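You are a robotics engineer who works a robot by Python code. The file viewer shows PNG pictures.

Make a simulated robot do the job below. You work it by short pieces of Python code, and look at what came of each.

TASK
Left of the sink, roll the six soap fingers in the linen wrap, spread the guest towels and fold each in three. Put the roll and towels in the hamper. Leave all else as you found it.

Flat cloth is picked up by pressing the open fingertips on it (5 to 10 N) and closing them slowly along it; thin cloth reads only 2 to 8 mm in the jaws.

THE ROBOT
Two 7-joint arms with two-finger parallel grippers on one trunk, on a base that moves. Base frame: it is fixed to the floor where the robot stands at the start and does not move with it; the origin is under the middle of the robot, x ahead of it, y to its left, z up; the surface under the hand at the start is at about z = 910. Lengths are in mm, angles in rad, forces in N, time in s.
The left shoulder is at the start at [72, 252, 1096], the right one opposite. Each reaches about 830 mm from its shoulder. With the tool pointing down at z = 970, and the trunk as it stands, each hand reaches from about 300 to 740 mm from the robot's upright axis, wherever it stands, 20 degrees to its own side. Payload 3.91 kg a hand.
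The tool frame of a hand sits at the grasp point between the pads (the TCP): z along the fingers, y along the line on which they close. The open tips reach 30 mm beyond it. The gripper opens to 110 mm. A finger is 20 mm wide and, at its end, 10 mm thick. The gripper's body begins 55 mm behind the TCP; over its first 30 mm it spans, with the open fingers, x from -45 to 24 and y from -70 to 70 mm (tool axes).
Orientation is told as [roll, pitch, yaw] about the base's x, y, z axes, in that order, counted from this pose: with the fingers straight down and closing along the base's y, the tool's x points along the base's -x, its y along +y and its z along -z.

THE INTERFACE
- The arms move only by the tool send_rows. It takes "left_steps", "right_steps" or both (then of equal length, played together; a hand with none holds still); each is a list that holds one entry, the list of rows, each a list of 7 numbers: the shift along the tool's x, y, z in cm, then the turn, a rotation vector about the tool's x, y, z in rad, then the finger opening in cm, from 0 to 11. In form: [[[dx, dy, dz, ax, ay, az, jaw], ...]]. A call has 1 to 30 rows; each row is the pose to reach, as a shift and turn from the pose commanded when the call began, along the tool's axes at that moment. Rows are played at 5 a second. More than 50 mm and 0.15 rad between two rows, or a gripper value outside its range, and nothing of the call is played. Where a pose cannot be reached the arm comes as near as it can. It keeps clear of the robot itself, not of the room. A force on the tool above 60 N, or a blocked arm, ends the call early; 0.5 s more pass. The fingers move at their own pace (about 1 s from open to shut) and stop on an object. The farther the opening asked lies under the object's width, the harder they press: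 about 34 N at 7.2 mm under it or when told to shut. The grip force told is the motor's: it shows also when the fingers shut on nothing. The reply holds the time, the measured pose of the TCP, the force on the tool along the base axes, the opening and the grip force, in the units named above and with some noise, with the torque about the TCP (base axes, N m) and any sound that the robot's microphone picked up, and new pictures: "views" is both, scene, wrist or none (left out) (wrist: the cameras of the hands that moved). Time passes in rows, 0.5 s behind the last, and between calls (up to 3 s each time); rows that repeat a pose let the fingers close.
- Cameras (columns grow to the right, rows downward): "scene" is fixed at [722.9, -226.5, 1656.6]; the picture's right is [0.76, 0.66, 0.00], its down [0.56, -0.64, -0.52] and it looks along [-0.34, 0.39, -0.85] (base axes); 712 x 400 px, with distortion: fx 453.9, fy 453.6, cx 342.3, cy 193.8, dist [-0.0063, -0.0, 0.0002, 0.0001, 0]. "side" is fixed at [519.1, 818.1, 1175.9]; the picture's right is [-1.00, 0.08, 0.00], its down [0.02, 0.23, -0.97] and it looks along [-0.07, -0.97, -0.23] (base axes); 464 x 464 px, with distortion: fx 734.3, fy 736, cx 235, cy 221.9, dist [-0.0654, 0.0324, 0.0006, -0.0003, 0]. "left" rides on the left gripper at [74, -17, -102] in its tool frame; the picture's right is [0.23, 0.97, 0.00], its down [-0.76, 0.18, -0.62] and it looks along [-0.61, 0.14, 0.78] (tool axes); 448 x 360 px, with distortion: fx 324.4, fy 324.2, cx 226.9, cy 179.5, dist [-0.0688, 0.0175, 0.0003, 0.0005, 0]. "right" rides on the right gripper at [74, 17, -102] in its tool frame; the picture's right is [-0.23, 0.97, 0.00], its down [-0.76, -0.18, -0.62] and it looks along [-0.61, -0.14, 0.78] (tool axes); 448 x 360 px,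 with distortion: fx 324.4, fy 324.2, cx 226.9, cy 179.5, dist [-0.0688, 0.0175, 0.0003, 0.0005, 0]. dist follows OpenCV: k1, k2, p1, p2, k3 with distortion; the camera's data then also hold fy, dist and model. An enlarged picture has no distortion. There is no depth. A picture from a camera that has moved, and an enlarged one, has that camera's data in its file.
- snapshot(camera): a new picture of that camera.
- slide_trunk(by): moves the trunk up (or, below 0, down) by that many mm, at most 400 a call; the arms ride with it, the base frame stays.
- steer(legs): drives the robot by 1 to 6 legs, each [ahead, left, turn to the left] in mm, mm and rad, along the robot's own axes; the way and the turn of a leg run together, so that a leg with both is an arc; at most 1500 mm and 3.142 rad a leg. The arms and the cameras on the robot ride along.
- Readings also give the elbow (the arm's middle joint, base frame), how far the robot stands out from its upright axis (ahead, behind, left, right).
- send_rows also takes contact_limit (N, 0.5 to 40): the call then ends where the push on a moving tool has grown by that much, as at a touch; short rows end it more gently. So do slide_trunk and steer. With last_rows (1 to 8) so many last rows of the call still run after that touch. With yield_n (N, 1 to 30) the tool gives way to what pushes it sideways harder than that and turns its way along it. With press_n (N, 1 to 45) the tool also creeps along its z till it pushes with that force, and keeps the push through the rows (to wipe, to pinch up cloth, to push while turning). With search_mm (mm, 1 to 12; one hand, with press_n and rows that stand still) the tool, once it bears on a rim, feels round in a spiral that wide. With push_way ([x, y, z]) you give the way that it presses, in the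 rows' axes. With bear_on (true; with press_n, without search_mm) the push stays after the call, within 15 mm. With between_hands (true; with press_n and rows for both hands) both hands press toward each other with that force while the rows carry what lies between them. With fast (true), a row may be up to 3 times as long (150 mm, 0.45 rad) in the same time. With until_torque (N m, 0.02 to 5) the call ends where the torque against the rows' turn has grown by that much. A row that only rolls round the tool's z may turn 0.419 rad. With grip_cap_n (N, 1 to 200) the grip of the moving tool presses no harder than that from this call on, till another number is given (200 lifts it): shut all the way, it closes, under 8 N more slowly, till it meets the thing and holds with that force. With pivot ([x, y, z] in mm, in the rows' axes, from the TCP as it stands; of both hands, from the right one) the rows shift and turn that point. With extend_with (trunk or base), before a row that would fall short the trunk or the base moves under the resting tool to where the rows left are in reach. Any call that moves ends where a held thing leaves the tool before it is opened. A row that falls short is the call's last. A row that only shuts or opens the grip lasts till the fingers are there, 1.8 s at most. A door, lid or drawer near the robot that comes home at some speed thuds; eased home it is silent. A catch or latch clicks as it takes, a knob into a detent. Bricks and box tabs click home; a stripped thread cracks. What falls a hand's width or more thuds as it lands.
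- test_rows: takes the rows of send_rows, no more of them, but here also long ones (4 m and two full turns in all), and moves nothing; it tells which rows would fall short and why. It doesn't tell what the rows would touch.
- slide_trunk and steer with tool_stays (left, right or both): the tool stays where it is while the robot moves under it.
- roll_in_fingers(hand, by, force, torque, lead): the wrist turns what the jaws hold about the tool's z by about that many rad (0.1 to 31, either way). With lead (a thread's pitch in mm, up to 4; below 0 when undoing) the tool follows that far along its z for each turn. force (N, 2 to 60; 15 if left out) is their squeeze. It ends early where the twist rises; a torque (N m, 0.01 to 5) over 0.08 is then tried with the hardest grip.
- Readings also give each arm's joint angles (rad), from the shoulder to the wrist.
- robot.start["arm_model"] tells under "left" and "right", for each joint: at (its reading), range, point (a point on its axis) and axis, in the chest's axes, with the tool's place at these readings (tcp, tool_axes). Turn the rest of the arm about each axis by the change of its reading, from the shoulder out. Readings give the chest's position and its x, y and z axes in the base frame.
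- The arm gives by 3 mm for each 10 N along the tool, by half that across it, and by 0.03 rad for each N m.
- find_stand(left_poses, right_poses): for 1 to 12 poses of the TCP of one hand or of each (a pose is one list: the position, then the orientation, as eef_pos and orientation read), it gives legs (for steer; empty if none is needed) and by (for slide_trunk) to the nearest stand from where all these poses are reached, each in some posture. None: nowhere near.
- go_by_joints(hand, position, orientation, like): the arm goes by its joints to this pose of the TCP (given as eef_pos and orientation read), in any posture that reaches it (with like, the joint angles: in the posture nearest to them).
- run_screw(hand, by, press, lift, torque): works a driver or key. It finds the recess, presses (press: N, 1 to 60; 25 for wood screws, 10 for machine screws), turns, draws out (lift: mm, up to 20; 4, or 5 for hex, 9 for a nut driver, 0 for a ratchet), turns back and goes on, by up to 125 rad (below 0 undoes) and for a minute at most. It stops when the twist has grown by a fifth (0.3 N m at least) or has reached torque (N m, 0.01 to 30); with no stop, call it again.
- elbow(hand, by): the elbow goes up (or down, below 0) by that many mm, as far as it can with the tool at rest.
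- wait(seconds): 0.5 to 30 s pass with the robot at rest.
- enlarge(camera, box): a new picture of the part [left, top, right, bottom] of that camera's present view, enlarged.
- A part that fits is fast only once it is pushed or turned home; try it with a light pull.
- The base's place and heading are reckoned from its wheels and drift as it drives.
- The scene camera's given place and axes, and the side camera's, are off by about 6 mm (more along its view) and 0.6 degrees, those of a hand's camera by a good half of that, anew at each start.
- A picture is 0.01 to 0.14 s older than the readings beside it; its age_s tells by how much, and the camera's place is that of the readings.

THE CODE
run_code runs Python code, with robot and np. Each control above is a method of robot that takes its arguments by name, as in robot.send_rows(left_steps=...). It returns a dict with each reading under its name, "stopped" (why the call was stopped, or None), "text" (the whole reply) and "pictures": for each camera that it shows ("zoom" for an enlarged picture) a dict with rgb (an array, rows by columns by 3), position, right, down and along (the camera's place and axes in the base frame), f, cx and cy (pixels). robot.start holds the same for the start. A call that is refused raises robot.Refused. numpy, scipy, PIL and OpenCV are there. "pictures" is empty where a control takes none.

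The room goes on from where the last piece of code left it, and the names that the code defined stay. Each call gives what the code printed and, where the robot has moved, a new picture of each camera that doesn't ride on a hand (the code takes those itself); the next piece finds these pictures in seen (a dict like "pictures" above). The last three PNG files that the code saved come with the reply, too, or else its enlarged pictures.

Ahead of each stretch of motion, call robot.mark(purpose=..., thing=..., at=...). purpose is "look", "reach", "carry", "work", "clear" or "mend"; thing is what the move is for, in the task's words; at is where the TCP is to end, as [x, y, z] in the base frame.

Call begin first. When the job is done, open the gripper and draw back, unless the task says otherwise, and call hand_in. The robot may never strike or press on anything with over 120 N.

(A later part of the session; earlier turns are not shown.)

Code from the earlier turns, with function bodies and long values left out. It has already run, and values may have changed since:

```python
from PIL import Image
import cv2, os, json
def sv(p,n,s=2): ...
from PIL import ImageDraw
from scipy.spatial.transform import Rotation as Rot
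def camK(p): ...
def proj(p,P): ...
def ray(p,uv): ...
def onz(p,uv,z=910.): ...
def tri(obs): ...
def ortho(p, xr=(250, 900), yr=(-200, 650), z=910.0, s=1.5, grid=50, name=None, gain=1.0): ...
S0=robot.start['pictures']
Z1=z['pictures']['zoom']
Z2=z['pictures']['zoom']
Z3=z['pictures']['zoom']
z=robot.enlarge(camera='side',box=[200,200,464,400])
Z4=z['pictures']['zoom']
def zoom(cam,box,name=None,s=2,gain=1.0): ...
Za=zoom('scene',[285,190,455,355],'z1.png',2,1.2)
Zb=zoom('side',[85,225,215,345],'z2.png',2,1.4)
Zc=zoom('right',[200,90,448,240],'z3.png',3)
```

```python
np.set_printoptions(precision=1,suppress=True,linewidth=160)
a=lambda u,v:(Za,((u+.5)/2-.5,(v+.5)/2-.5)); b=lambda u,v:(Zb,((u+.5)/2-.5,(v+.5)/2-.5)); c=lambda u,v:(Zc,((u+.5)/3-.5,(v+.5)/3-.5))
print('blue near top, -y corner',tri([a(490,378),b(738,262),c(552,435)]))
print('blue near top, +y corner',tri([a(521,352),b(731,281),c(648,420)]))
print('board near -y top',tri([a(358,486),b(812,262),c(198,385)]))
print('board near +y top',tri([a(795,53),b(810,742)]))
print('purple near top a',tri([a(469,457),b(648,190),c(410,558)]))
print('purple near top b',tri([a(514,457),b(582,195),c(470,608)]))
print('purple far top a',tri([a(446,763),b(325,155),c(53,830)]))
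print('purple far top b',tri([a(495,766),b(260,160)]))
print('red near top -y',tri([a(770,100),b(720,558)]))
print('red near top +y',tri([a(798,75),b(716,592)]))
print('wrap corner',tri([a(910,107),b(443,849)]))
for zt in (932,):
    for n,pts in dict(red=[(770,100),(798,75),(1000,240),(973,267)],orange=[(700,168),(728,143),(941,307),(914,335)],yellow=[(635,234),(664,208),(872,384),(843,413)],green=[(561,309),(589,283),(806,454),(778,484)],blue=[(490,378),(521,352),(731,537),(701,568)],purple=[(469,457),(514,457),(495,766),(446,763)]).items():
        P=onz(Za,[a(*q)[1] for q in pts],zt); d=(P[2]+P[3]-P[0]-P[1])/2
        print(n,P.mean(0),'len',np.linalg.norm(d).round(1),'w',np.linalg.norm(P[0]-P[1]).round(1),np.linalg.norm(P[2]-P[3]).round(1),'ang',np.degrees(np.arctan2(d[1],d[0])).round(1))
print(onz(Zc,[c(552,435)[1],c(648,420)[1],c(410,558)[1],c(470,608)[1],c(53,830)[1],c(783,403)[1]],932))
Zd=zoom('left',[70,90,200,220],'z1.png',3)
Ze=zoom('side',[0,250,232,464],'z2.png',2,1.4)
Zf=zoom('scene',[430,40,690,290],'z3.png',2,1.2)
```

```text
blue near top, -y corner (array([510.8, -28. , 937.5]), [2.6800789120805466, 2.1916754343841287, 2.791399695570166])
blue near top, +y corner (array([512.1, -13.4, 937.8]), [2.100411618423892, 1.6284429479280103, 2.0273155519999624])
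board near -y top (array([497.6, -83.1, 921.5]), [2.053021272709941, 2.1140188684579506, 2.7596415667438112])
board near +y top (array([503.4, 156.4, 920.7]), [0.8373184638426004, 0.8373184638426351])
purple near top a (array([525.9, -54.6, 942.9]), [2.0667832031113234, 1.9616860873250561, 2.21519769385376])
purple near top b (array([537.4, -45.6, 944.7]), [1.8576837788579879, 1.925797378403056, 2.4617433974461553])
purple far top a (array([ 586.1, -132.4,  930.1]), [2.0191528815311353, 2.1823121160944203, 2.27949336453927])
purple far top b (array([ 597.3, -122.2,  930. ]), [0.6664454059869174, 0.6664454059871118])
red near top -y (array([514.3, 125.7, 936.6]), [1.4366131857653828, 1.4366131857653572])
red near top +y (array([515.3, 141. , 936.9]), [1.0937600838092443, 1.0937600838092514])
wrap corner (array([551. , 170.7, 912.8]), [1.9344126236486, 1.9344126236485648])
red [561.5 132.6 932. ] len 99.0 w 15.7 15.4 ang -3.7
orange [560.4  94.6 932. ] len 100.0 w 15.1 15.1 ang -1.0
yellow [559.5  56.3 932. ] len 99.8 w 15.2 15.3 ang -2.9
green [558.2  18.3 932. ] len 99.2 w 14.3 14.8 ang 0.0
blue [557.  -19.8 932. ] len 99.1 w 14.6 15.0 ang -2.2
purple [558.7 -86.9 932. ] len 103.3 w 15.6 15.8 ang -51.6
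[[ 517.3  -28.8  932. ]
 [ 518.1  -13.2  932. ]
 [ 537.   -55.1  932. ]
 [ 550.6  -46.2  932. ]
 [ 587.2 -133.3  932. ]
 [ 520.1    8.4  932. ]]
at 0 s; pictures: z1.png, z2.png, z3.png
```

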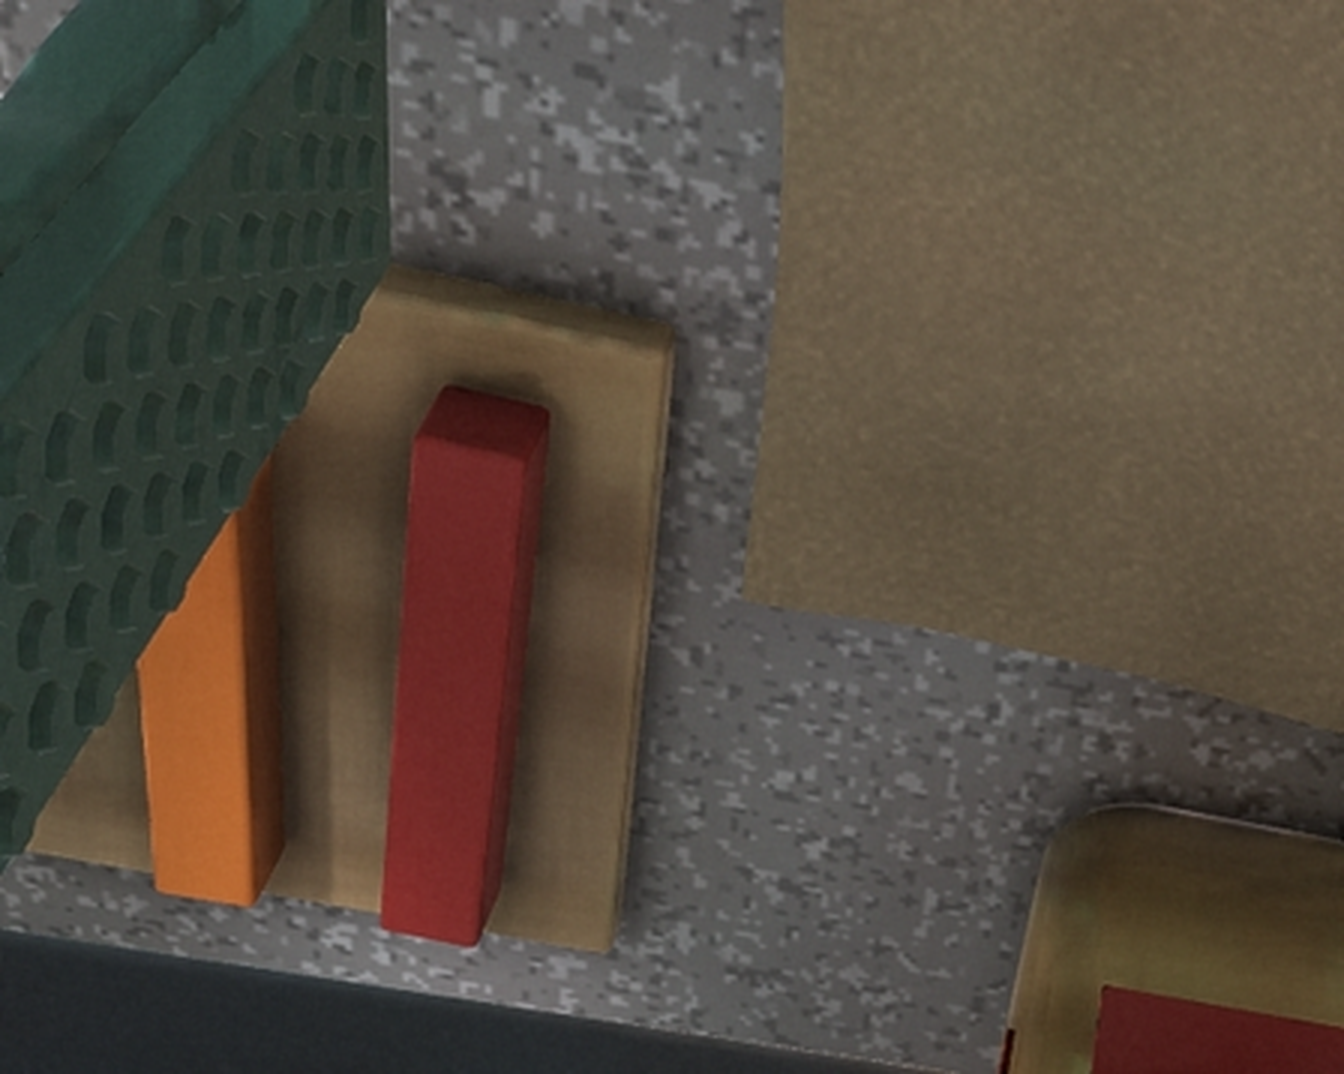

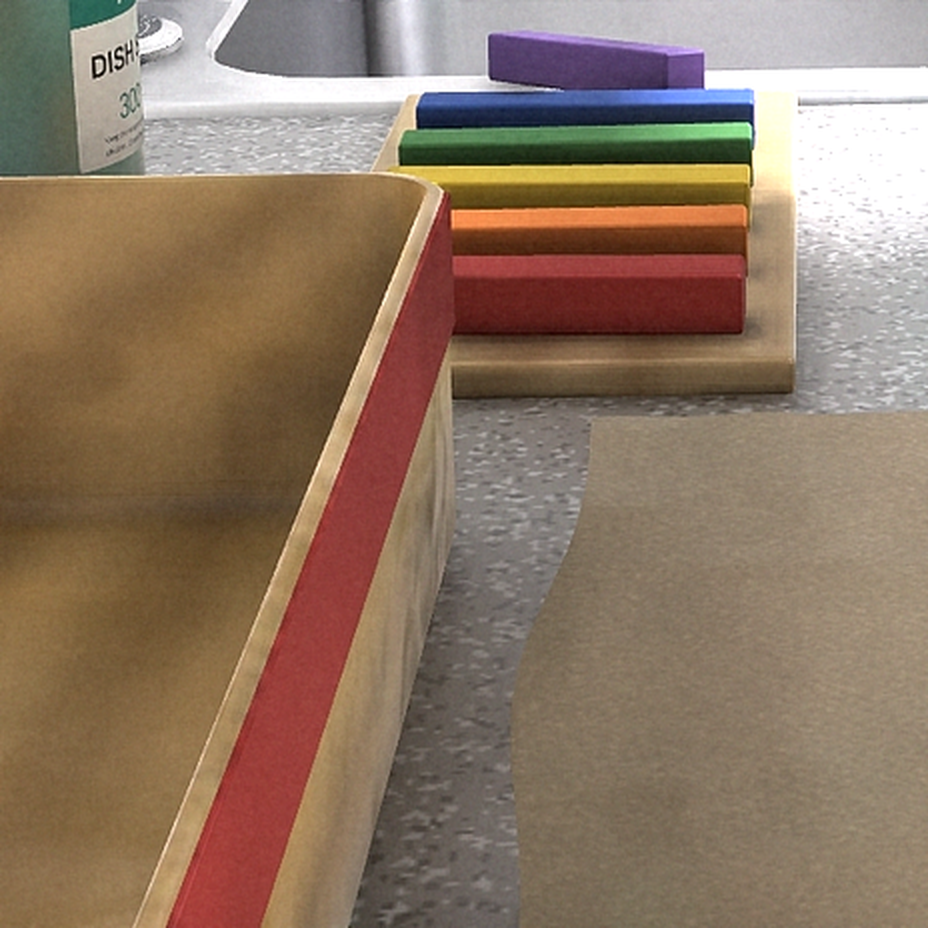

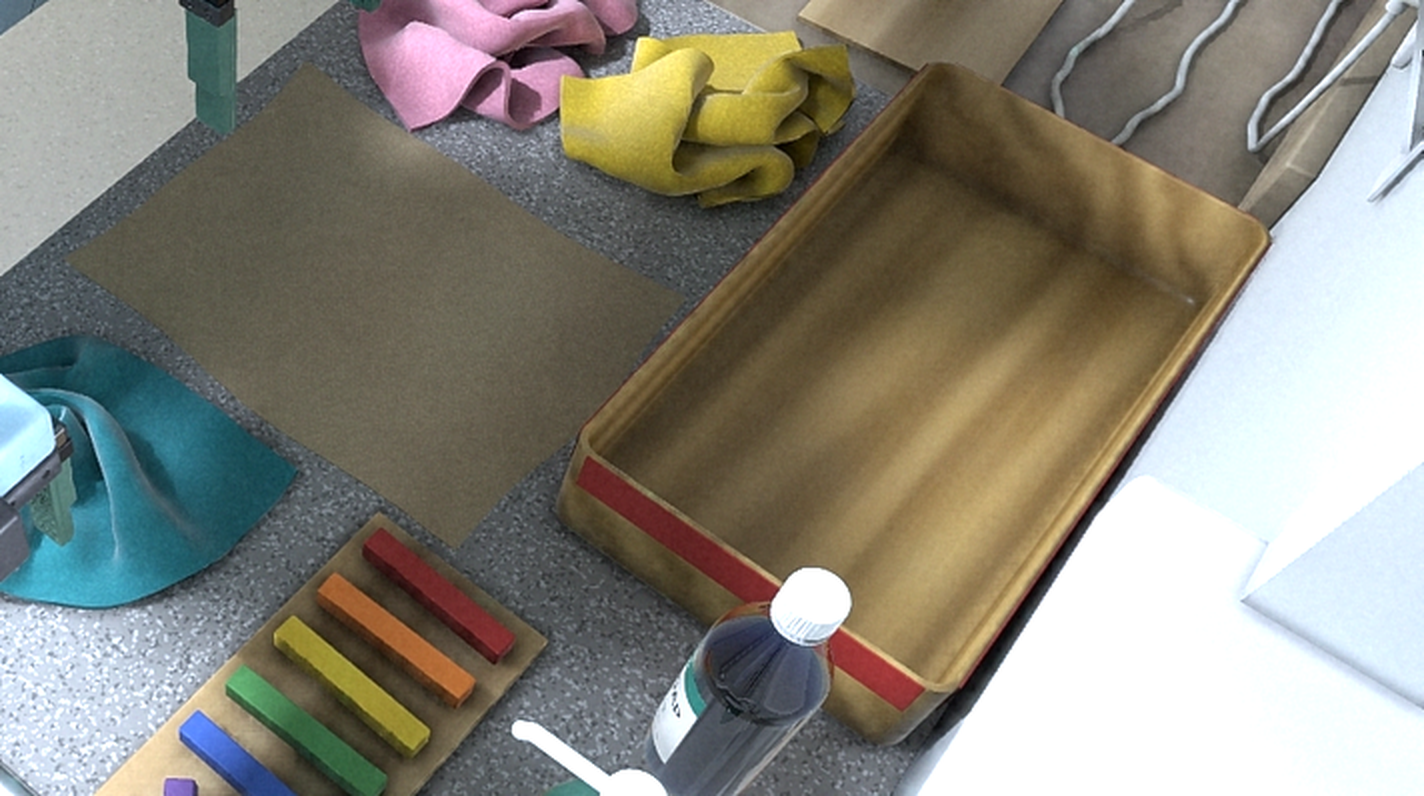

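```python
R0=np.diag([-1.,1.,-1.])
def ori2R(o): return Rot.from_euler('xyz',o).as_matrix()@R0
def R2ori(Rm): return Rot.from_matrix(Rm@R0).as_euler('xyz')
def RT(yaw=0,lean=(0,0)):
    """yaw in deg; lean=(lx,ly) deg: the hand's back leans toward +x,+y (tips point the other way)"""
    Rz=Rot.from_euler('z',np.radians(yaw)).as_matrix()
    v=np.radians(np.array([-lean[1],lean[0],0.]))
    return Rot.from_rotvec(v).as_matrix()@Rz@R0
AM=robot.start['arm_model']
def fk(hand,q,full=False):
    m=AM[hand]; Rm=np.eye(3); t=np.zeros(3); pts=[]; axs=[]
    for i in range(7):
        p=np.array(m['point'][i]); ax=np.array(m['axis'][i]); ax=ax/np.linalg.norm(ax)
        pts.append(Rm@p+t); axs.append(Rm@ax)
        Ri=Rot.from_rotvec(ax*(q[i]-m['at'][i])).as_matrix()
        t=Rm@(p-Ri@p)+t; Rm=Rm@Ri
    P=Rm@np.array(m['tcp'])+t; Q=Rm@np.array(m['tool_axes']).T
    return (P,Q,np.array(pts),np.array(axs)) if full else (P,Q)
st=robot.start
C=np.array(st['chest axes']).T; cp=np.array(st['chest position'])
for h in('left','right'):
    P,Q=fk(h,st[h+'_joint angles']); print(C@P+cp, st[h+'_eef_pos']); print(np.round(C@Q-ori2R(st[h+'_orientation']),3)*1000)
def pose(p,Rm): return [float(x) for x in p]+[float(x) for x in R2ori(Rm)]
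def fs(L=None,Rr=None):
    kw={}
    if L: kw['left_poses']=L
    if Rr: kw['right_poses']=Rr
    r=robot.find_stand(**kw); return r['text']
print(fs([pose((235,390,940),RT(0)),pose((535,390,940),RT(0))],[pose((235,215,940),RT(0)),pose((535,215,940),RT(0)),pose((560,95,953),RT(0)),pose((560,-87,953),RT(-50)),pose((335,303,945),RT(90))]))
print(fs([pose((235,390,940),RT(-90)),pose((535,390,940),RT(-90))],[pose((235,215,940),RT(90)),pose((535,215,940),RT(90))]))
print(fs([pose((235,390,940),RT(90)),pose((535,390,940),RT(90))],[pose((235,215,940),RT(-90)),pose((535,215,940),RT(-90))]))
```

```text
[ 362.3  239.6 1155. ] [362.3, 239.6, 1155.1]
[[-0.  1. -0.]
 [ 1.  0.  1.]
 [ 0.  1. -0.]]
[ 427.2  -78.7 1067.7] [427.1, -78.6, 1067.8]
[[-0.  0. -1.]
 [ 0.  0.  1.]
 [ 1.  1.  0.]]
legs: [[0.0, 300.0, 0.0]]
by: 100.0
legs: [[0.0, 300.0, 0.0]]
by: 100.0
legs: [[0.0, 300.0, 0.0]]
by: 100.0
at 0 s; pictures: scene, side
```

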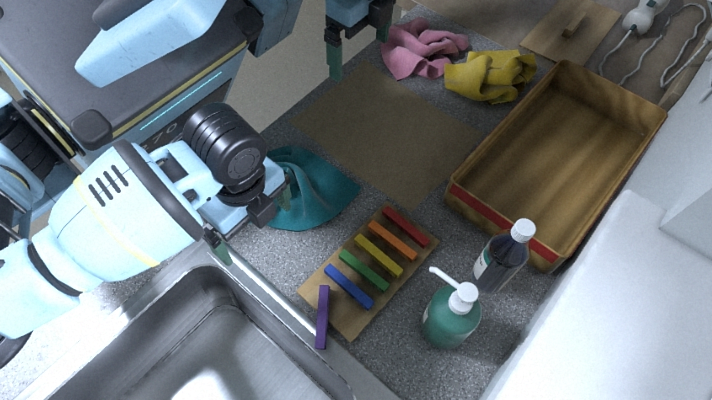

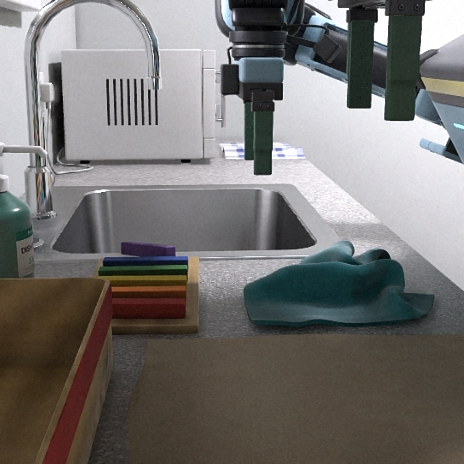

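```python
from scipy.spatial.transform import Slerp
ST={'r':robot.start}
CMD={h:dict(p=np.array(st[h+'_eef_pos'],float),R=ori2R(st[h+'_orientation']),w=110.) for h in('left','right')}
def torows(h,seq):
    c=CMD[h]; rows=[]
    for p,Rm,w in seq:
        d=c['R'].T@(np.array(p,float)-c['p'])/10
        rv=Rot.from_matrix(c['R'].T@Rm).as_rotvec()
        rows.append([float(x) for x in d]+[float(x) for x in rv]+[float(np.clip(w,0,110))/10])
    return rows
def test(L=None,Rr=None):
    kw={}
    if L: kw['left_steps']=[torows('left',L)]
    if Rr: kw['right_steps']=[torows('right',Rr)]
    try: return robot.test_rows(**kw)['text']
    except robot.Refused as e: return 'REF '+str(e)
def sh(seq,d): return [(np.array(p,float)-np.array(d,float),Rm,w) for p,Rm,w in seq]
for dx in (0,-60,-110):
    d=(dx,280,0); print('==== dx',dx)
    print('R soaps',test(Rr=sh([((560,-87,1000),RT(-50),40),((560,-87,953),RT(-50),40),((560,95,953),RT(0),40),((450,200,1020),RT(45),40),((335,303,945),RT(90),40)],d)))
    print('R soaps -',test(Rr=sh([((560,95,953),RT(0),40),((450,200,1020),RT(-45),40),((335,303,945),RT(-90),40)],d)))
    for yw in (0,90,-90):
        print('two',yw,test(sh([((300,390,1000),RT(-yw/2),40),((235,390,940),RT(-yw),40),((380,390,1000),RT(-yw),40),((535,390,940),RT(-yw),40)],d),sh([((300,215,1000),RT(yw/2),40),((235,215,940),RT(yw),40),((380,215,1000),RT(yw),40),((535,215,940),RT(yw),40)],d)))
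```

```text
==== dx 0
R soaps every row is in reach
R soaps - every row is in reach
two 0 left hand would fall short: row 2, 3, 4 (row 2: the arm would meet the robot's body; short by 73.0 mm and 0.0 rad; another posture of the arm reaches the last pose; with extend_with the robot looks for a place from which the rows are in reach)
right hand would fall short: row 2 (row 2: the arm would meet the robot's body; short by 69.0 mm and 0.0 rad; another posture of the arm reaches the last pose; with extend_with the robot looks for a place from which the rows are in reach)
two 90 left hand would fall short: row 2, 3, 4 (row 2: joint 2, 4 at its end (1 is at the shoulder); short by 53.0 mm and 0.471 rad; another posture of the arm reaches the last pose; with extend_with the robot looks for a place from which the rows are in reach)
right hand would fall short: row 2, 4 (row 2: the arm would meet the robot's body; short by 25.0 mm and 0.209 rad; another posture of the arm reaches the last pose; with extend_with the robot looks for a place from which the rows are in reach)
two -90 left hand would fall short: row 2, 3, 4 (row 2: joint 2, 4, 7 at its end (1 is at the shoulder); short by 53.0 mm and 0.471 rad; another posture of the arm reaches the last pose; with extend_with the robot looks for a place from which the rows are in reach)
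right hand would fall short: row 2 (row 2: the arm would meet the robot's body; short by 24.0 mm and 0.227 rad; another posture of the arm reaches the last pose; with extend_with the robot looks for a place from which the rows are in reach)
==== dx -60
R soaps every row is in reach
R soaps - every row is in reach
two 0 left hand would fall short: row 3, 4 (row 3: joint 2 at its end (1 is at the shoulder); short by 7.0 mm and 0.0 rad; another posture of the arm reaches the last pose; with extend_with the robot looks for a place from which the rows are in reach)
two 90 left hand would fall short: row 3, 4 (row 3: joint 2 at its end (1 is at the shoulder); short by 6.0 mm and 0.0 rad; another posture of the arm reaches the last pose; with extend_with the robot looks for a place from which the rows are in reach)
right hand would fall short: row 3, 4 (row 3: joint 7 at its end (1 is at the shoulder); short by 65.0 mm and 0.0 rad; another posture of the arm reaches the last pose; with extend_with the robot looks for a place from which the rows are in reach)
two -90 left hand would fall short: row 2, 3, 4 (row 2: joint 2, 7 at its end (1 is at the shoulder); short by 32.0 mm and 0.279 rad; another posture of the arm reaches the last pose; with extend_with the robot looks for a place from which the rows are in reach)
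==== dx -110
R soaps right hand would fall short: row 5 (row 5: joint 7 at its end (1 is at the shoulder); short by 77.0 mm and 0.349 rad; another posture of the arm reaches the last pose; with extend_with the robot looks for a place from which the rows are in reach)
R soaps - every row is in reach
two 0 left hand would fall short: row 3, 4 (row 3: joint 2 at its end (1 is at the shoulder); short by 56.0 mm and 0.0 rad; another posture of the arm reaches the last pose; with extend_with the robot looks for a place from which the rows are in reach)
two 90 left hand would fall short: row 3, 4 (row 3: joint 2 at its end (1 is at the shoulder); short by 55.0 mm and 0.0 rad; another posture of the arm reaches the last pose; with extend_with the robot looks for a place from which the rows are in reach)
right hand would fall short: row 3, 4 (row 3: joint 7 at its end (1 is at the shoulder); short by 123.0 mm and 0.0 rad; another posture of the arm reaches the last pose; with extend_with the robot looks for a place from which the rows are in reach)
two -90 left hand would fall short: row 2, 3, 4 (row 2: joint 2, 7 at its end (1 is at the shoulder); short by 19.0 mm and 0.175 rad; another posture of the arm reaches the last pose; with extend_with the robot looks for a place from which the rows are in reach)
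at 0 s; pictures: scene, side
```

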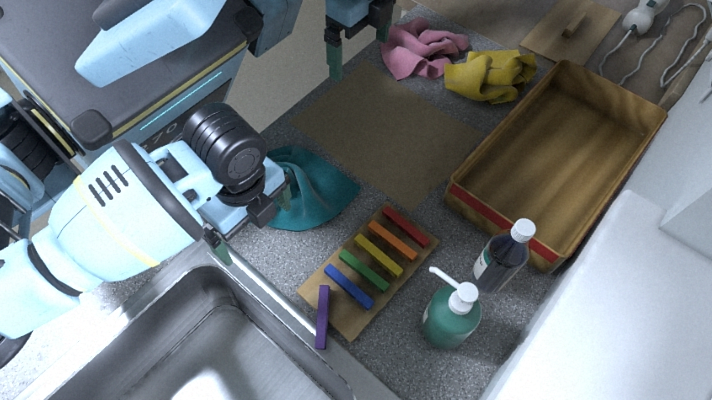

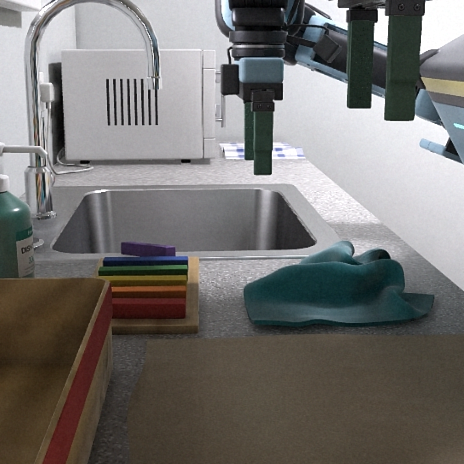

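```python
from scipy.optimize import least_squares
LIM=np.array(AM['left']['range'])
def ik(hand,p,Rm,q0,chest=None,w0=0.5,elbow=None):
    C_,cp_=chest if chest else (C,cp)
    pt=C_.T@(np.array(p,float)-cp_); Rt=C_.T@Rm
    def f(q):
        P,Q,pts,_=fk(hand,q,True)
        r=[(P-pt),200*Rot.from_matrix(Q@Rt.T).as_rotvec(),w0*(q-q0)]
        if elbow is not None: r.append([0.05*((C_@pts[3]+cp_)[2]-elbow)])
        return np.concatenate(r)
    s=least_squares(f,np.clip(q0,LIM[:,0]+1e-3,LIM[:,1]-1e-3),bounds=(LIM[:,0],LIM[:,1]))
    P,Q,pts,_=fk(hand,s.x,True)
    return s.x,np.linalg.norm(s.fun[:6]),C_@pts[3]+cp_
np.set_printoptions(precision=2,suppress=True,linewidth=160)
qr=np.array(st['right_joint angles']); 
for sg in ([1,1,-1,1,-1,1,-1],[1,1,1,1,1,1,1],[1,1,-1,1,-1,-1,-1],[1,1,1,1,-1,1,-1]):
    P,Q=fk('left',qr*np.array(sg)); print(sg,C@P+cp,R2ori(C@Q))
rng=np.random.default_rng(0)
for tgt in [(300,110,940),(450,200,1050),(600,110,940)]:
    sols=[]
    for i in range(40):
        q,e,el=ik('left',tgt,RT(0),rng.uniform(LIM[:,0],LIM[:,1]),w0=0.05,elbow=1220)
        if e<1 and not any(np.abs(q-s[0]).max()<0.2 for s in sols): sols.append((q,el))
    print(tgt)
    for q,el in sols: print('  ',q,el)
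```

```text
[1, 1, -1, 1, -1, 1, -1] [170.32 614.06 968.15] [-0.29  0.14  0.87]
[1, 1, 1, 1, 1, 1, 1] [ 427.02   78.49 1067.75] [-0.01 -0.    0.  ]
[1, 1, -1, 1, -1, -1, -1] [ 146.67  693.3  1336.55] [3.04 0.09 0.62]
[1, 1, 1, 1, -1, 1, -1] [ 290.59   99.55 1389.18] [ 2.99 -0.79  0.07]
(300, 110, 940)
   [ 2.55  0.55 -1.86  2.46  1.79 -1.25  1.82] [ 343.05  402.07 1220.01]
   [-0.68  2.57  1.37  2.46 -1.38  1.34 -1.31] [ 349.77  408.47 1194.66]
   [ 2.55  0.55 -1.86  2.46 -1.35  1.25 -1.33] [ 343.01  402.16 1219.99]
   [-0.69  2.57  1.37  2.46  1.77 -1.34  1.83] [ 349.9   408.46 1194.29]
(450, 200, 1050)
   [-0.52  2.36  1.36  1.95 -1.16  1.6  -2.01] [ 295.57  466.55 1220.01]
   [ 2.63  0.79 -1.78  1.95 -1.16  1.6  -2.01] [ 295.57  466.55 1220.  ]
   [-0.52  2.36  1.36  1.95  1.98 -1.6   1.14] [ 295.62  466.49 1220.03]
   [ 2.63  0.79 -1.78  1.95  1.98 -1.6   1.14] [ 295.63  466.49 1220.01]
(600, 110, 940)
   [ 2.54  0.23 -2.23  1.29  2.18 -1.22  0.8 ] [ 377.45  303.94 1219.95]
   [ 2.54  0.23 -2.23  1.29 -0.97  1.22 -2.34] [ 377.43  304.03 1219.97]
at 0 s; pictures: none, as the robot has not moved
```

```python
zoom('scene',[340,0,460,68],'z1.png',2,1.2)
zoom('scene',[560,0,712,260],'z2.png',2,1.0)
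zoom('side',[0,0,200,280],'z3.png',2,1.0)
```

```text
at 0 s; pictures: z1.png, z2.png, z3.png
```

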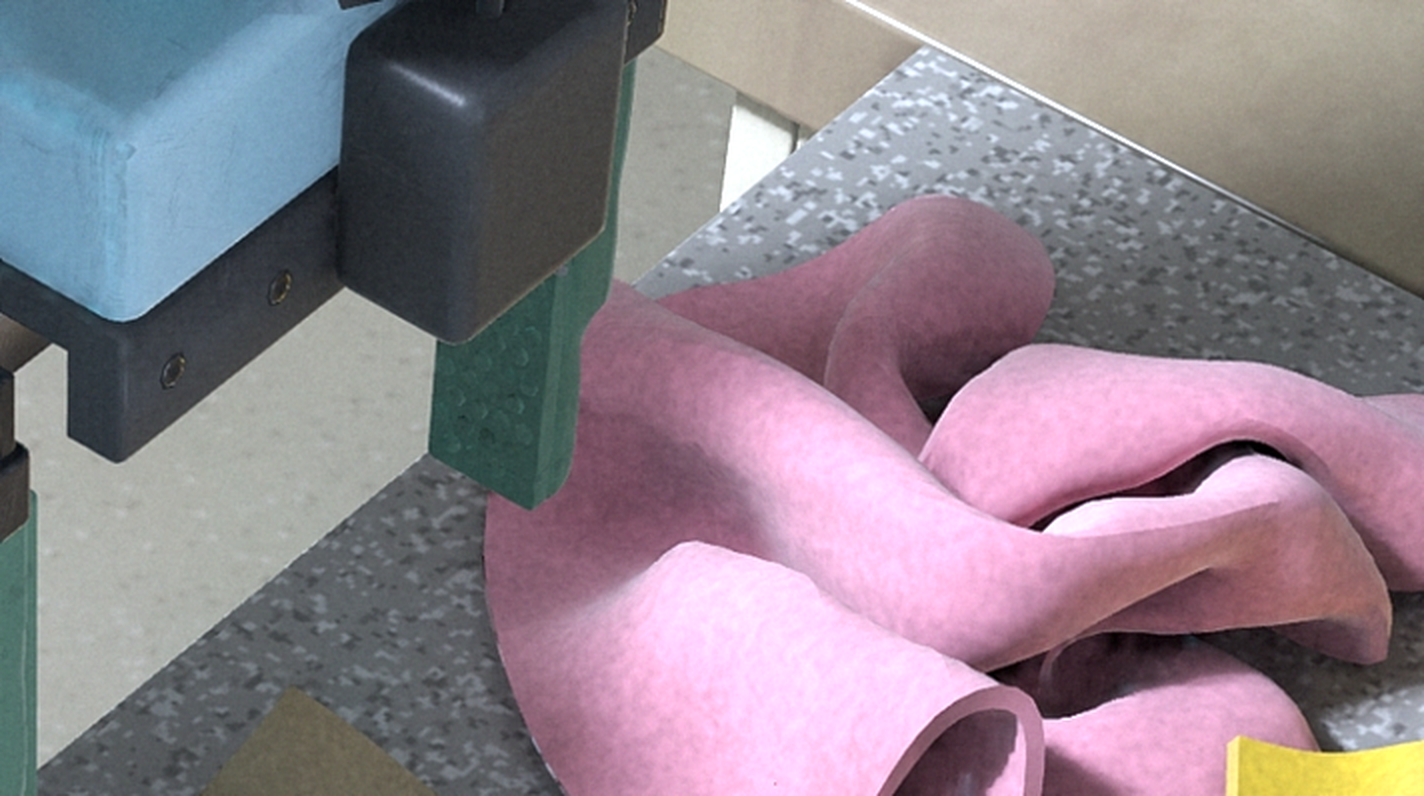

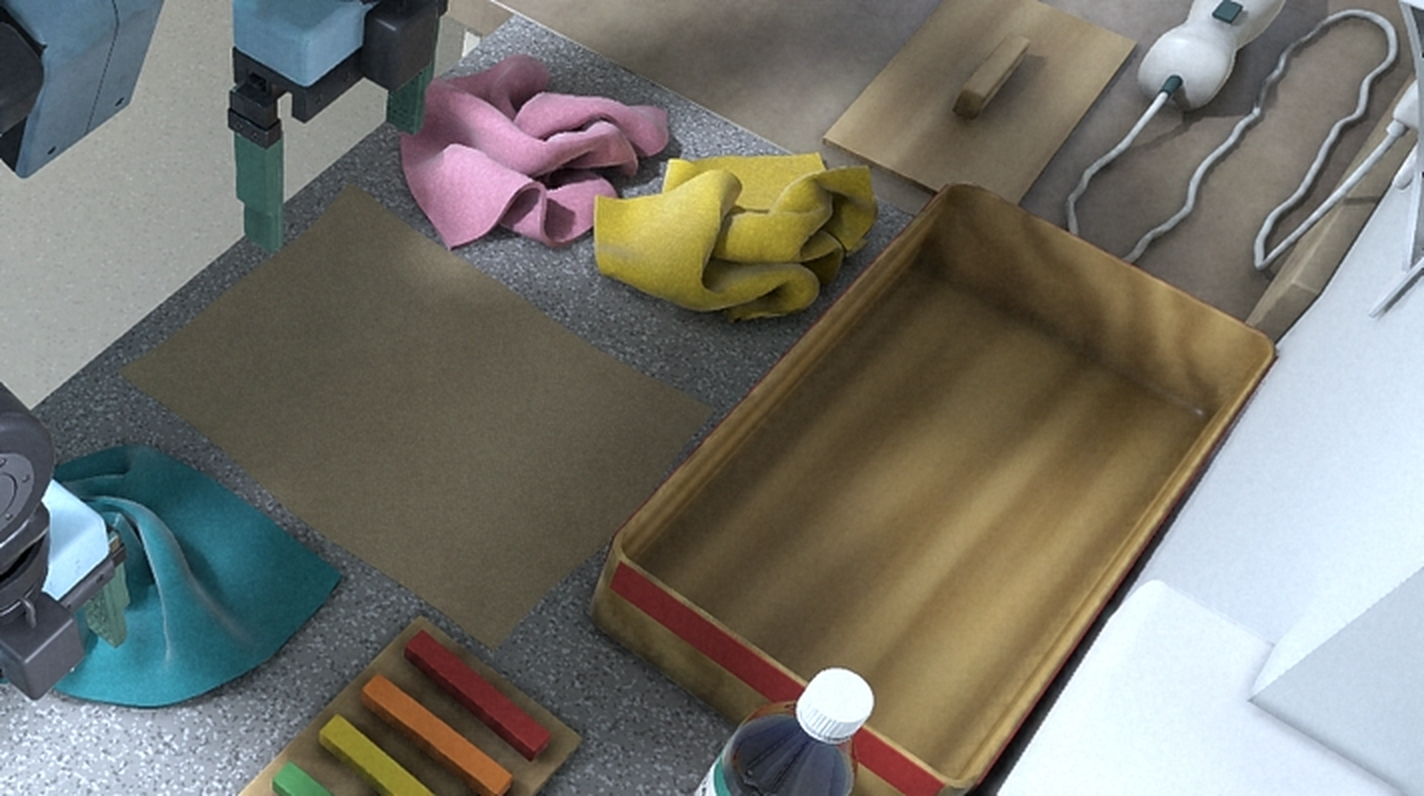

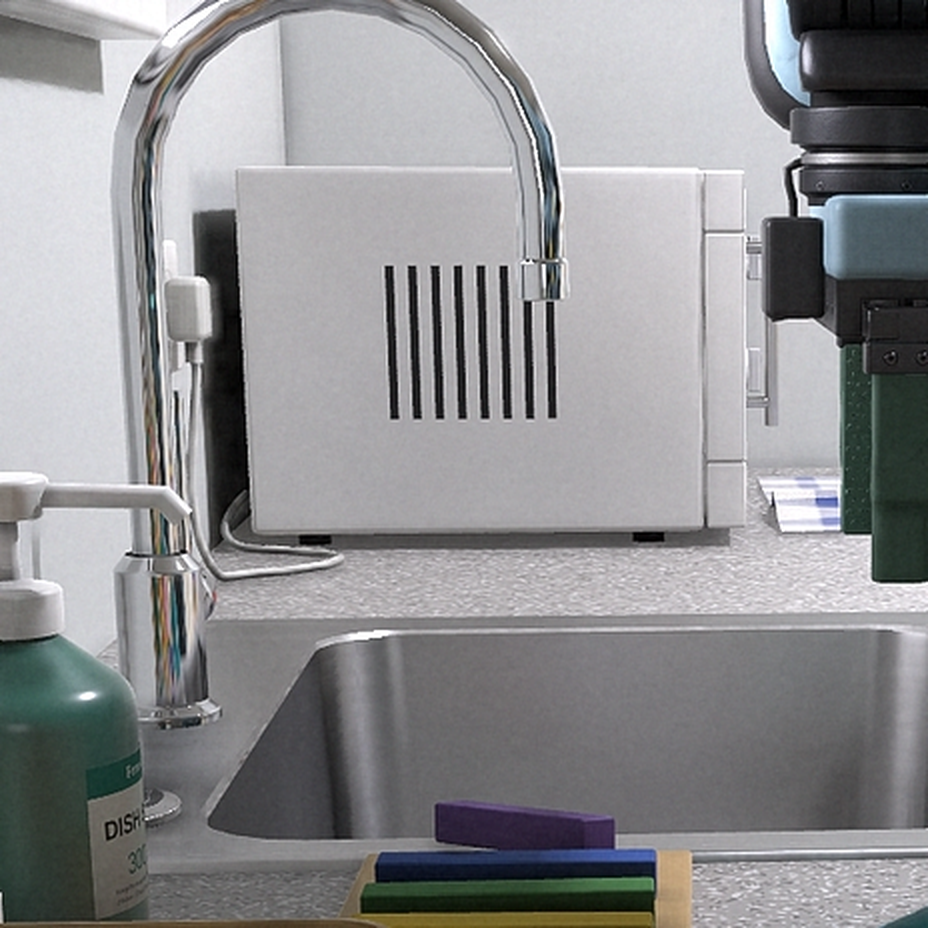

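```python
def overlay(p,pts,name=None,s=2,gain=1.0,lines=None):
    im=Image.fromarray(np.clip(p['rgb']*float(gain),0,255).astype(np.uint8)); im=im.resize((int(im.width*s),int(im.height*s)),Image.LANCZOS)
    dr=ImageDraw.Draw(im)
    if pts is not None and len(pts):
        for (u,v) in proj(p,pts):
            u=(u+.5)*s-.5; v=(v+.5)*s-.5
            dr.line([(u-5,v),(u+5,v)],fill=(255,0,0)); dr.line([(u,v-5),(u,v+5)],fill=(255,0,0))
    for ln in (lines or []):
        uv=(proj(p,ln)+.5)*s-.5; dr.line([tuple(x) for x in uv],fill=(255,0,255))
    if name: im.save(name)
    return im
def tips(h,r=None):
    r=r or ST['r']; p=np.array(r[h+'_eef_pos']); Rm=ori2R(r[h+'_orientation']); w=r[h+'_width']/2
    return np.array([p+Rm@np.array([sx*10,sy*w,30]) for sx in(1,-1) for sy in (1,-1)])
ims=[]
ZT={}
for h in ('left','right'):
    uv=proj(S0[h],tips(h)); print(h,uv)
    for k in (0,1):
        u,v=uv[[k,k+2]].mean(0); z=zoom(h,[u-40,v-32,u+40,v+32]); ZT[h,k]=z
        ims.append(overlay(z,tips(h),s=1.5))
W=Image.new('RGB',(ims[0].width*2,ims[0].height*2))
for i,im in enumerate(ims): W.paste(im,((i%2)*im.width,(i//2)*im.height))
W.save('z1.png'); print(ims[0].size)
```

```text
left [[344.63 135.17]
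 [105.11  84.56]
 [327.29 168.32]
 [104.85 125.02]]
right [[345.04  85.71]
 [107.96 136.16]
 [345.59 125.76]
 [125.23 168.95]]
(672, 537)
at 0 s; pictures: z1.png
```

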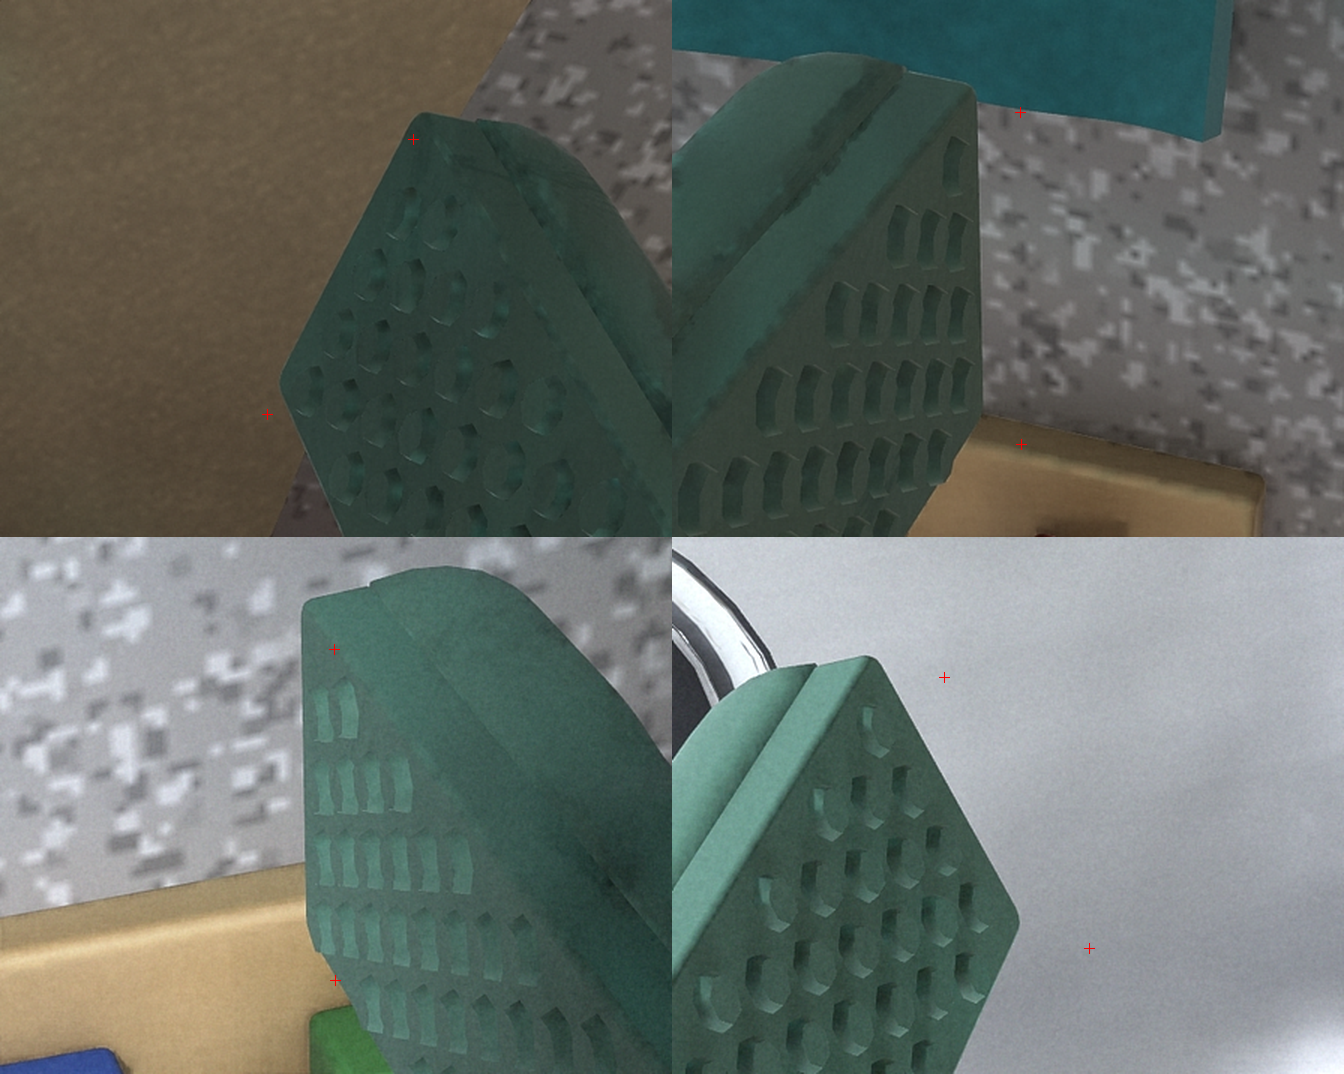

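```python
obsT={('left',0):[(421,110),(279,382)],('left',1):[(975-672,87),(983-672,415)],('right',0):[(303,602-537),(307,930-537)],('right',1):[(870-672,655-537),(1020-672,922-537)]}
CAMOFF={}
for h in ('left','right'):
    Rm=ori2R(st[h+'_orientation']); T=tips(h)
    def f(x):
        r=[]
        for k in (0,1):
            z=dict(ZT[h,k]); z['position']=np.array(z['position'])+Rm@x[:3]
            P=T[[k,k+2]]+Rm[:,1]*x[3]*(1 if k==0 else -1)
            r.append((proj(z,P)-((np.array(obsT[h,k])+.5)/1.5-.5)).ravel()/5.6)
        return np.concatenate(r+[x[:3]/3,[x[3]/1]])
    s=least_squares(f,np.zeros(4)); print(h,s.x,s.fun); CAMOFF[h]=s.x[:3]
def fixcam(h,p):
    p=dict(p); Rm=ori2R(ST['r'][h+'_orientation']); p['position']=np.array(p['position'],float)+Rm@CAMOFF[h]; return p
def snap(c):
    p=robot.snapshot(camera=c)['pictures'][c]
    return fixcam(c,p) if c in CAMOFF else p
_zoom=zoom
def zoom(cam,box,name=None,s=2,gain=1.0):
    p=_zoom(cam,box,name,s,gain)
    return fixcam(cam,p) if cam in CAMOFF else p
from scipy.interpolate import CubicSpline, PchipInterpolator
def path(h,wps,v=200.,vr=0.6,n=None,ease=True,start=None):
    """smooth path through way points (p,R,w); v mm/s, vr rad/s"""
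    c=start or (CMD[h]['p'],CMD[h]['R'],CMD[h]['w'])
    W=[c]+list(wps); P=[];Rs=[];Ws=[]
    for p,Rm,w in W:
        P.append(np.array(p,float) if p is not None else P[-1]); Rs.append(Rm if Rm is not None else Rs[-1]); Ws.append(w if w is not None else Ws[-1])
    P=np.array(P); Rr=Rot.from_matrix(np.array(Rs))
    d=[max(np.linalg.norm(P[i+1]-P[i])/v,(Rr[i+1]*Rr[i].inv()).magnitude()/vr,abs(Ws[i+1]-Ws[i])/110.,0.02) for i in range(len(P)-1)]
    T=np.r_[0,np.cumsum(d)]
    fp=PchipInterpolator(T,P); fr=Slerp(T,Rr)
    N=n or max(1,int(np.ceil(T[-1]*5))+(1 if ease else 0))
    while True:
        u=np.arange(1,N+1)/N
        if ease and N>=4:
            sp=np.ones(N); sp[0]=.6; sp[-1]=.45; u=np.cumsum(sp)/sp.sum()
        t=np.clip(u*T[-1],0,T[-1]); seq=[(fp(x),fr(x).as_matrix(),float(np.interp(x,T,Ws))) for x in t]
        al=[(P[0],Rs[0],0)]+seq
        if all(np.linalg.norm(al[i+1][0]-al[i][0])<48 and Rot.from_matrix(al[i][1].T@al[i+1][1]).magnitude()<0.145 for i in range(N)): return seq
        N+=1
def both(wl,wr,**kw):
    n=max(len(path('left',wl,**kw)),len(path('right',wr,**kw)))
    while True:
        A=path('left',wl,n=n,**kw); B=path('right',wr,n=n,**kw)
        if len(A)==len(B): return A,B
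        n=max(len(A),len(B))
def brief(r,hs=('left','right')):
    for h in hs:
        print(h,'p',r[h+'_eef_pos'],'o',r[h+'_orientation'],'F',r[h+'_force'],'w',r[h+'_width'],'g',r[h+'_grip_force'],'q',np.round(r[h+'_joint angles'],2).tolist())
    if r.get('stopped'): print('STOPPED',r['stopped'])
    known=('time','left_','right_','trunk','robot x','stands out','chest','at ')
    ex=[l for l in r['text'].split('\n') if not l.startswith(known)]
    if ex: print('TEXT',ex)
def sync(r,hs=('left','right'),rot=True):
    ST['r']=r
    for h in hs:
        CMD[h]['p']=np.array(r[h+'_eef_pos'],float)
        if rot: CMD[h]['R']=ori2R(r[h+'_orientation'])
def play(L=None,Rr=None,quiet=False,**kw):
    n=len(L or Rr); hs=[h for h,s in(('left',L),('right',Rr)) if s]
    for i in range(0,n,30):
        a={}
        for h,s in(('left',L),('right',Rr)):
            if s: a[h+'_steps']=[torows(h,s[i:i+30])]
        r=robot.send_rows(views='none',**a,**kw); ST['r']=r
        for h,s in(('left',L),('right',Rr)):
            if s:
                p,Rm,w=s[i:i+30][-1]; CMD[h]['w']=w
                m=np.array(r[h+'_eef_pos'],float); mR=ori2R(r[h+'_orientation'])
                CMD[h]['p']=m if (r['stopped'] or 'press_n' in kw or np.linalg.norm(m-p)>5) else np.array(p,float)
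                CMD[h]['R']=Rm if Rot.from_matrix(mR.T@Rm).magnitude()<0.03 else mR
        if r['stopped']: break
    if not quiet: brief(r,hs)
    return r
def go(h,wps,v=200.,vr=0.6,**kw):
    s=path(h,wps,v=v,vr=vr)
    return play(L=s,**kw) if h=='left' else play(Rr=s,**kw)
def go2(wl,wr,v=200.,vr=0.6,**kw):
    A,B=both(wl,wr,v=v,vr=vr); return play(A,B,**kw)
def grip(h,w,n=1,**kw):
    s=[(CMD[h]['p'],CMD[h]['R'],w)]*n
    return play(L=s,**kw) if h=='left' else play(Rr=s,**kw)
def mark(purpose,thing,at): robot.mark(purpose=purpose,thing=thing,at=[float(x) for x in at])
Rp=RT(-52,(4.6,-5.8)); pp=np.array([561.5,-87.5,953.])
pre=pp-Rp[:,2]*45
print(test(Rr=[(pre,Rp,40),(pp,Rp,40),((560,-55,990),RT(0),20),((560,-18,955),RT(0),100)]))
mark('reach','purple soap finger',pp)
r=go('right',[(pre,Rp,42)],v=150)
pr=snap('right')
d=np.array([.616,-.777,-.13]); n=np.array([.078,-.101,.992]); e=np.cross(n,d)
c0=np.array([561.7,-88.7,937.]); box=[c0+d*50*i+e*7.5*j for i,j in((1,1),(1,-1),(-1,-1),(-1,1),(1,1))]
overlay(pr,tips('right'),'z1.png',s=3,lines=[box])
```

```text
left [-1.5   1.17 -0.13  0.94] [ 0.    0.64 -0.63  1.31  0.45 -1.41  0.12 -0.23 -0.5   0.39 -0.04  0.94]
right [-2.82  2.4  -0.21  0.94] [ 0.09  0.15  0.03  1.25 -0.1  -1.14  0.14 -0.21 -0.94  0.8  -0.07  0.94]
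every row is in reach
right p [565.5, -92.4, 998.0] o [-0.002, 0.133, -0.911] F [-0.3, -0.1, 0.0] w 41.9 g 0.0 q [2.33, 0.38, -1.66, 1.36, -1.23, 1.57, -1.26]
TEXT ["right joints allow a turn about the tool's z of: [4.538, -1.745]"]
at 2 s; pictures: scene, side, z1.png
```

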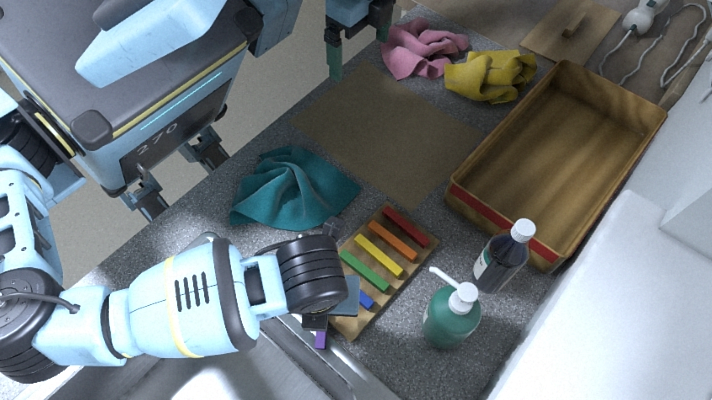

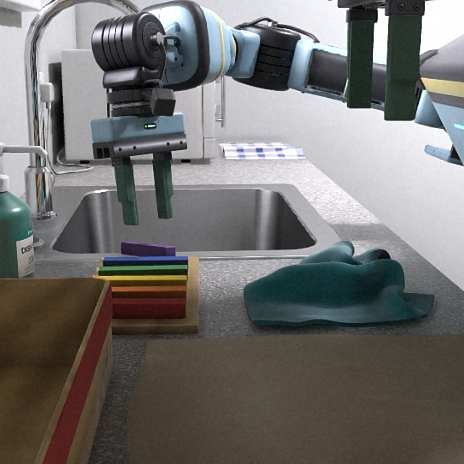

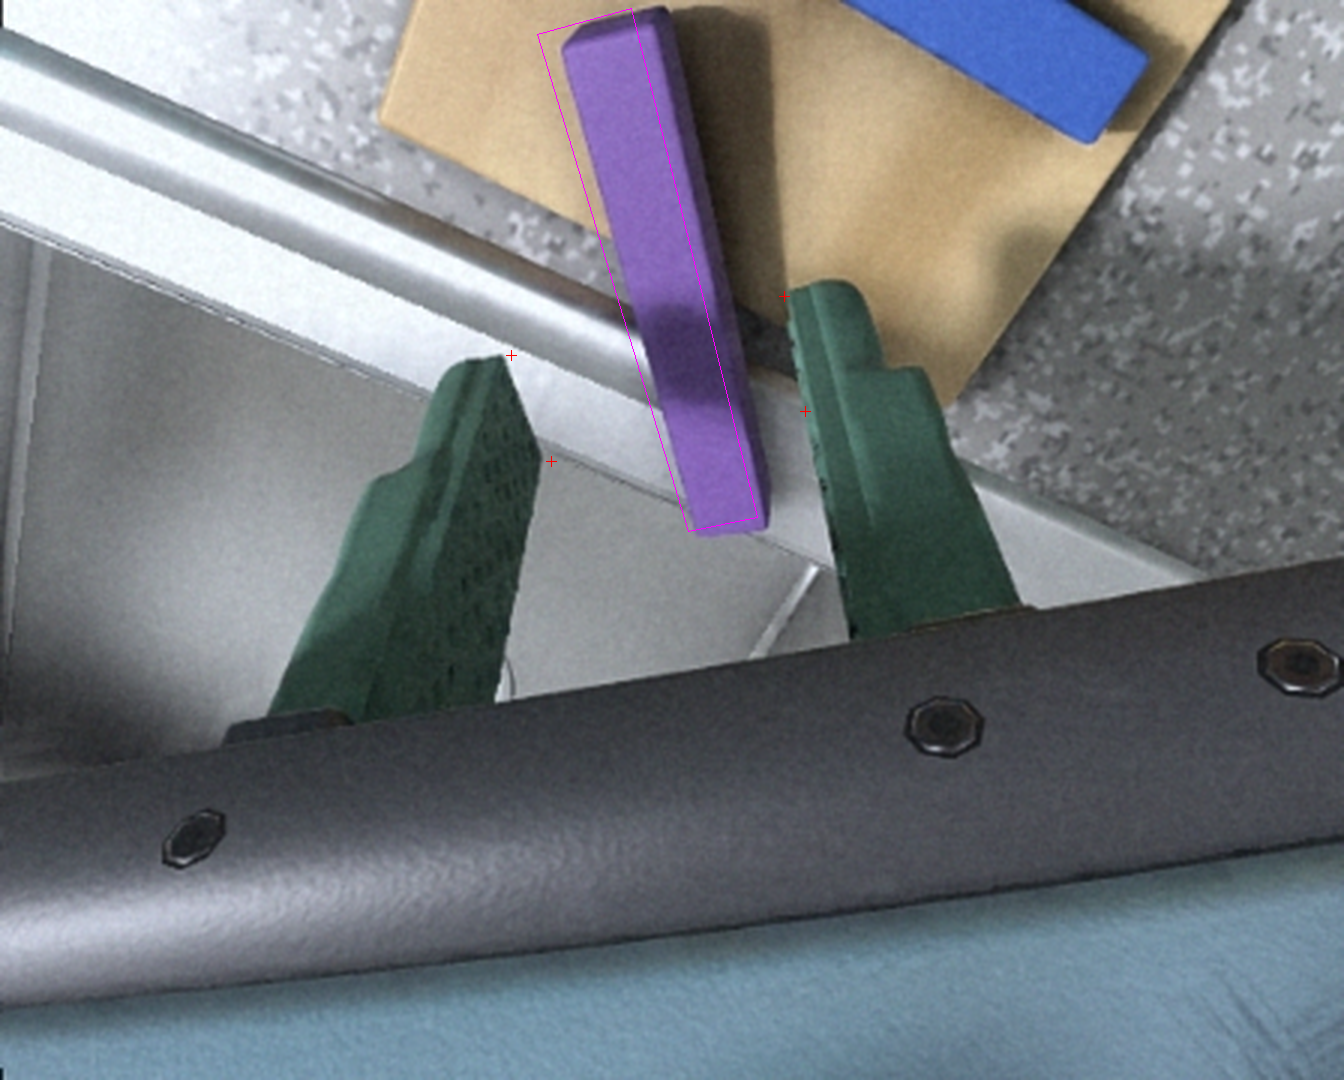

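```python
Zc2=dict(Zc); Zc2['position']=np.array(Zc['position'])+ori2R(st['right_orientation'])@CAMOFF['right']
c=lambda u,v:(Zc2,((u+.5)/3-.5,(v+.5)/3-.5)); g=lambda u,v:(pr,((u+.5)/3-.5,(v+.5)/3-.5))
print(tri([c(410,558),g(562,48)])); print(tri([c(470,608),g(654,24)])); print(tri([c(53,830),g(696,535)]))
print('board corner',tri([c(198,385),g(380,122)]))
print('blue far',onz(pr,[g(1090,143)[1],g(1148,58)[1]],936))
print('blue near',onz(Zc2,[c(552,435)[1],c(648,420)[1],c(783,403)[1]],936))
print('board far corner',onz(pr,[g(948,403)[1]],920))
S1=seen
ortho(seen['scene'],xr=(150,650),yr=(-150,250),s=2,name='o0.png',gain=1.3,z=920)
zoom('scene',[215,135,375,245],'z1.png',2,1.3)
```

```text
(array([529.34, -53.72, 945.91]), [0.7007467656896897, 0.7007467656897125])
(array([540.86, -45.08, 947.4 ]), [0.3387705291361348, 0.3387705291360972])
(array([ 587.45, -130.07,  934.8 ]), [0.029637909742265375, 0.0296379097423028])
board corner (array([501.67, -81.96, 924.35]), [0.03388279645514956, 0.03388279645516602])
blue far [[613.96 -31.26 936.  ]
 [614.58 -16.29 936.  ]]
blue near [[517.54 -26.94 936.  ]
 [518.35 -11.6  936.  ]
 [520.25   9.67 936.  ]]
board far corner [[624.62 -86.23 920.  ]]
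at 2 s; pictures: o0.png, z1.png
```

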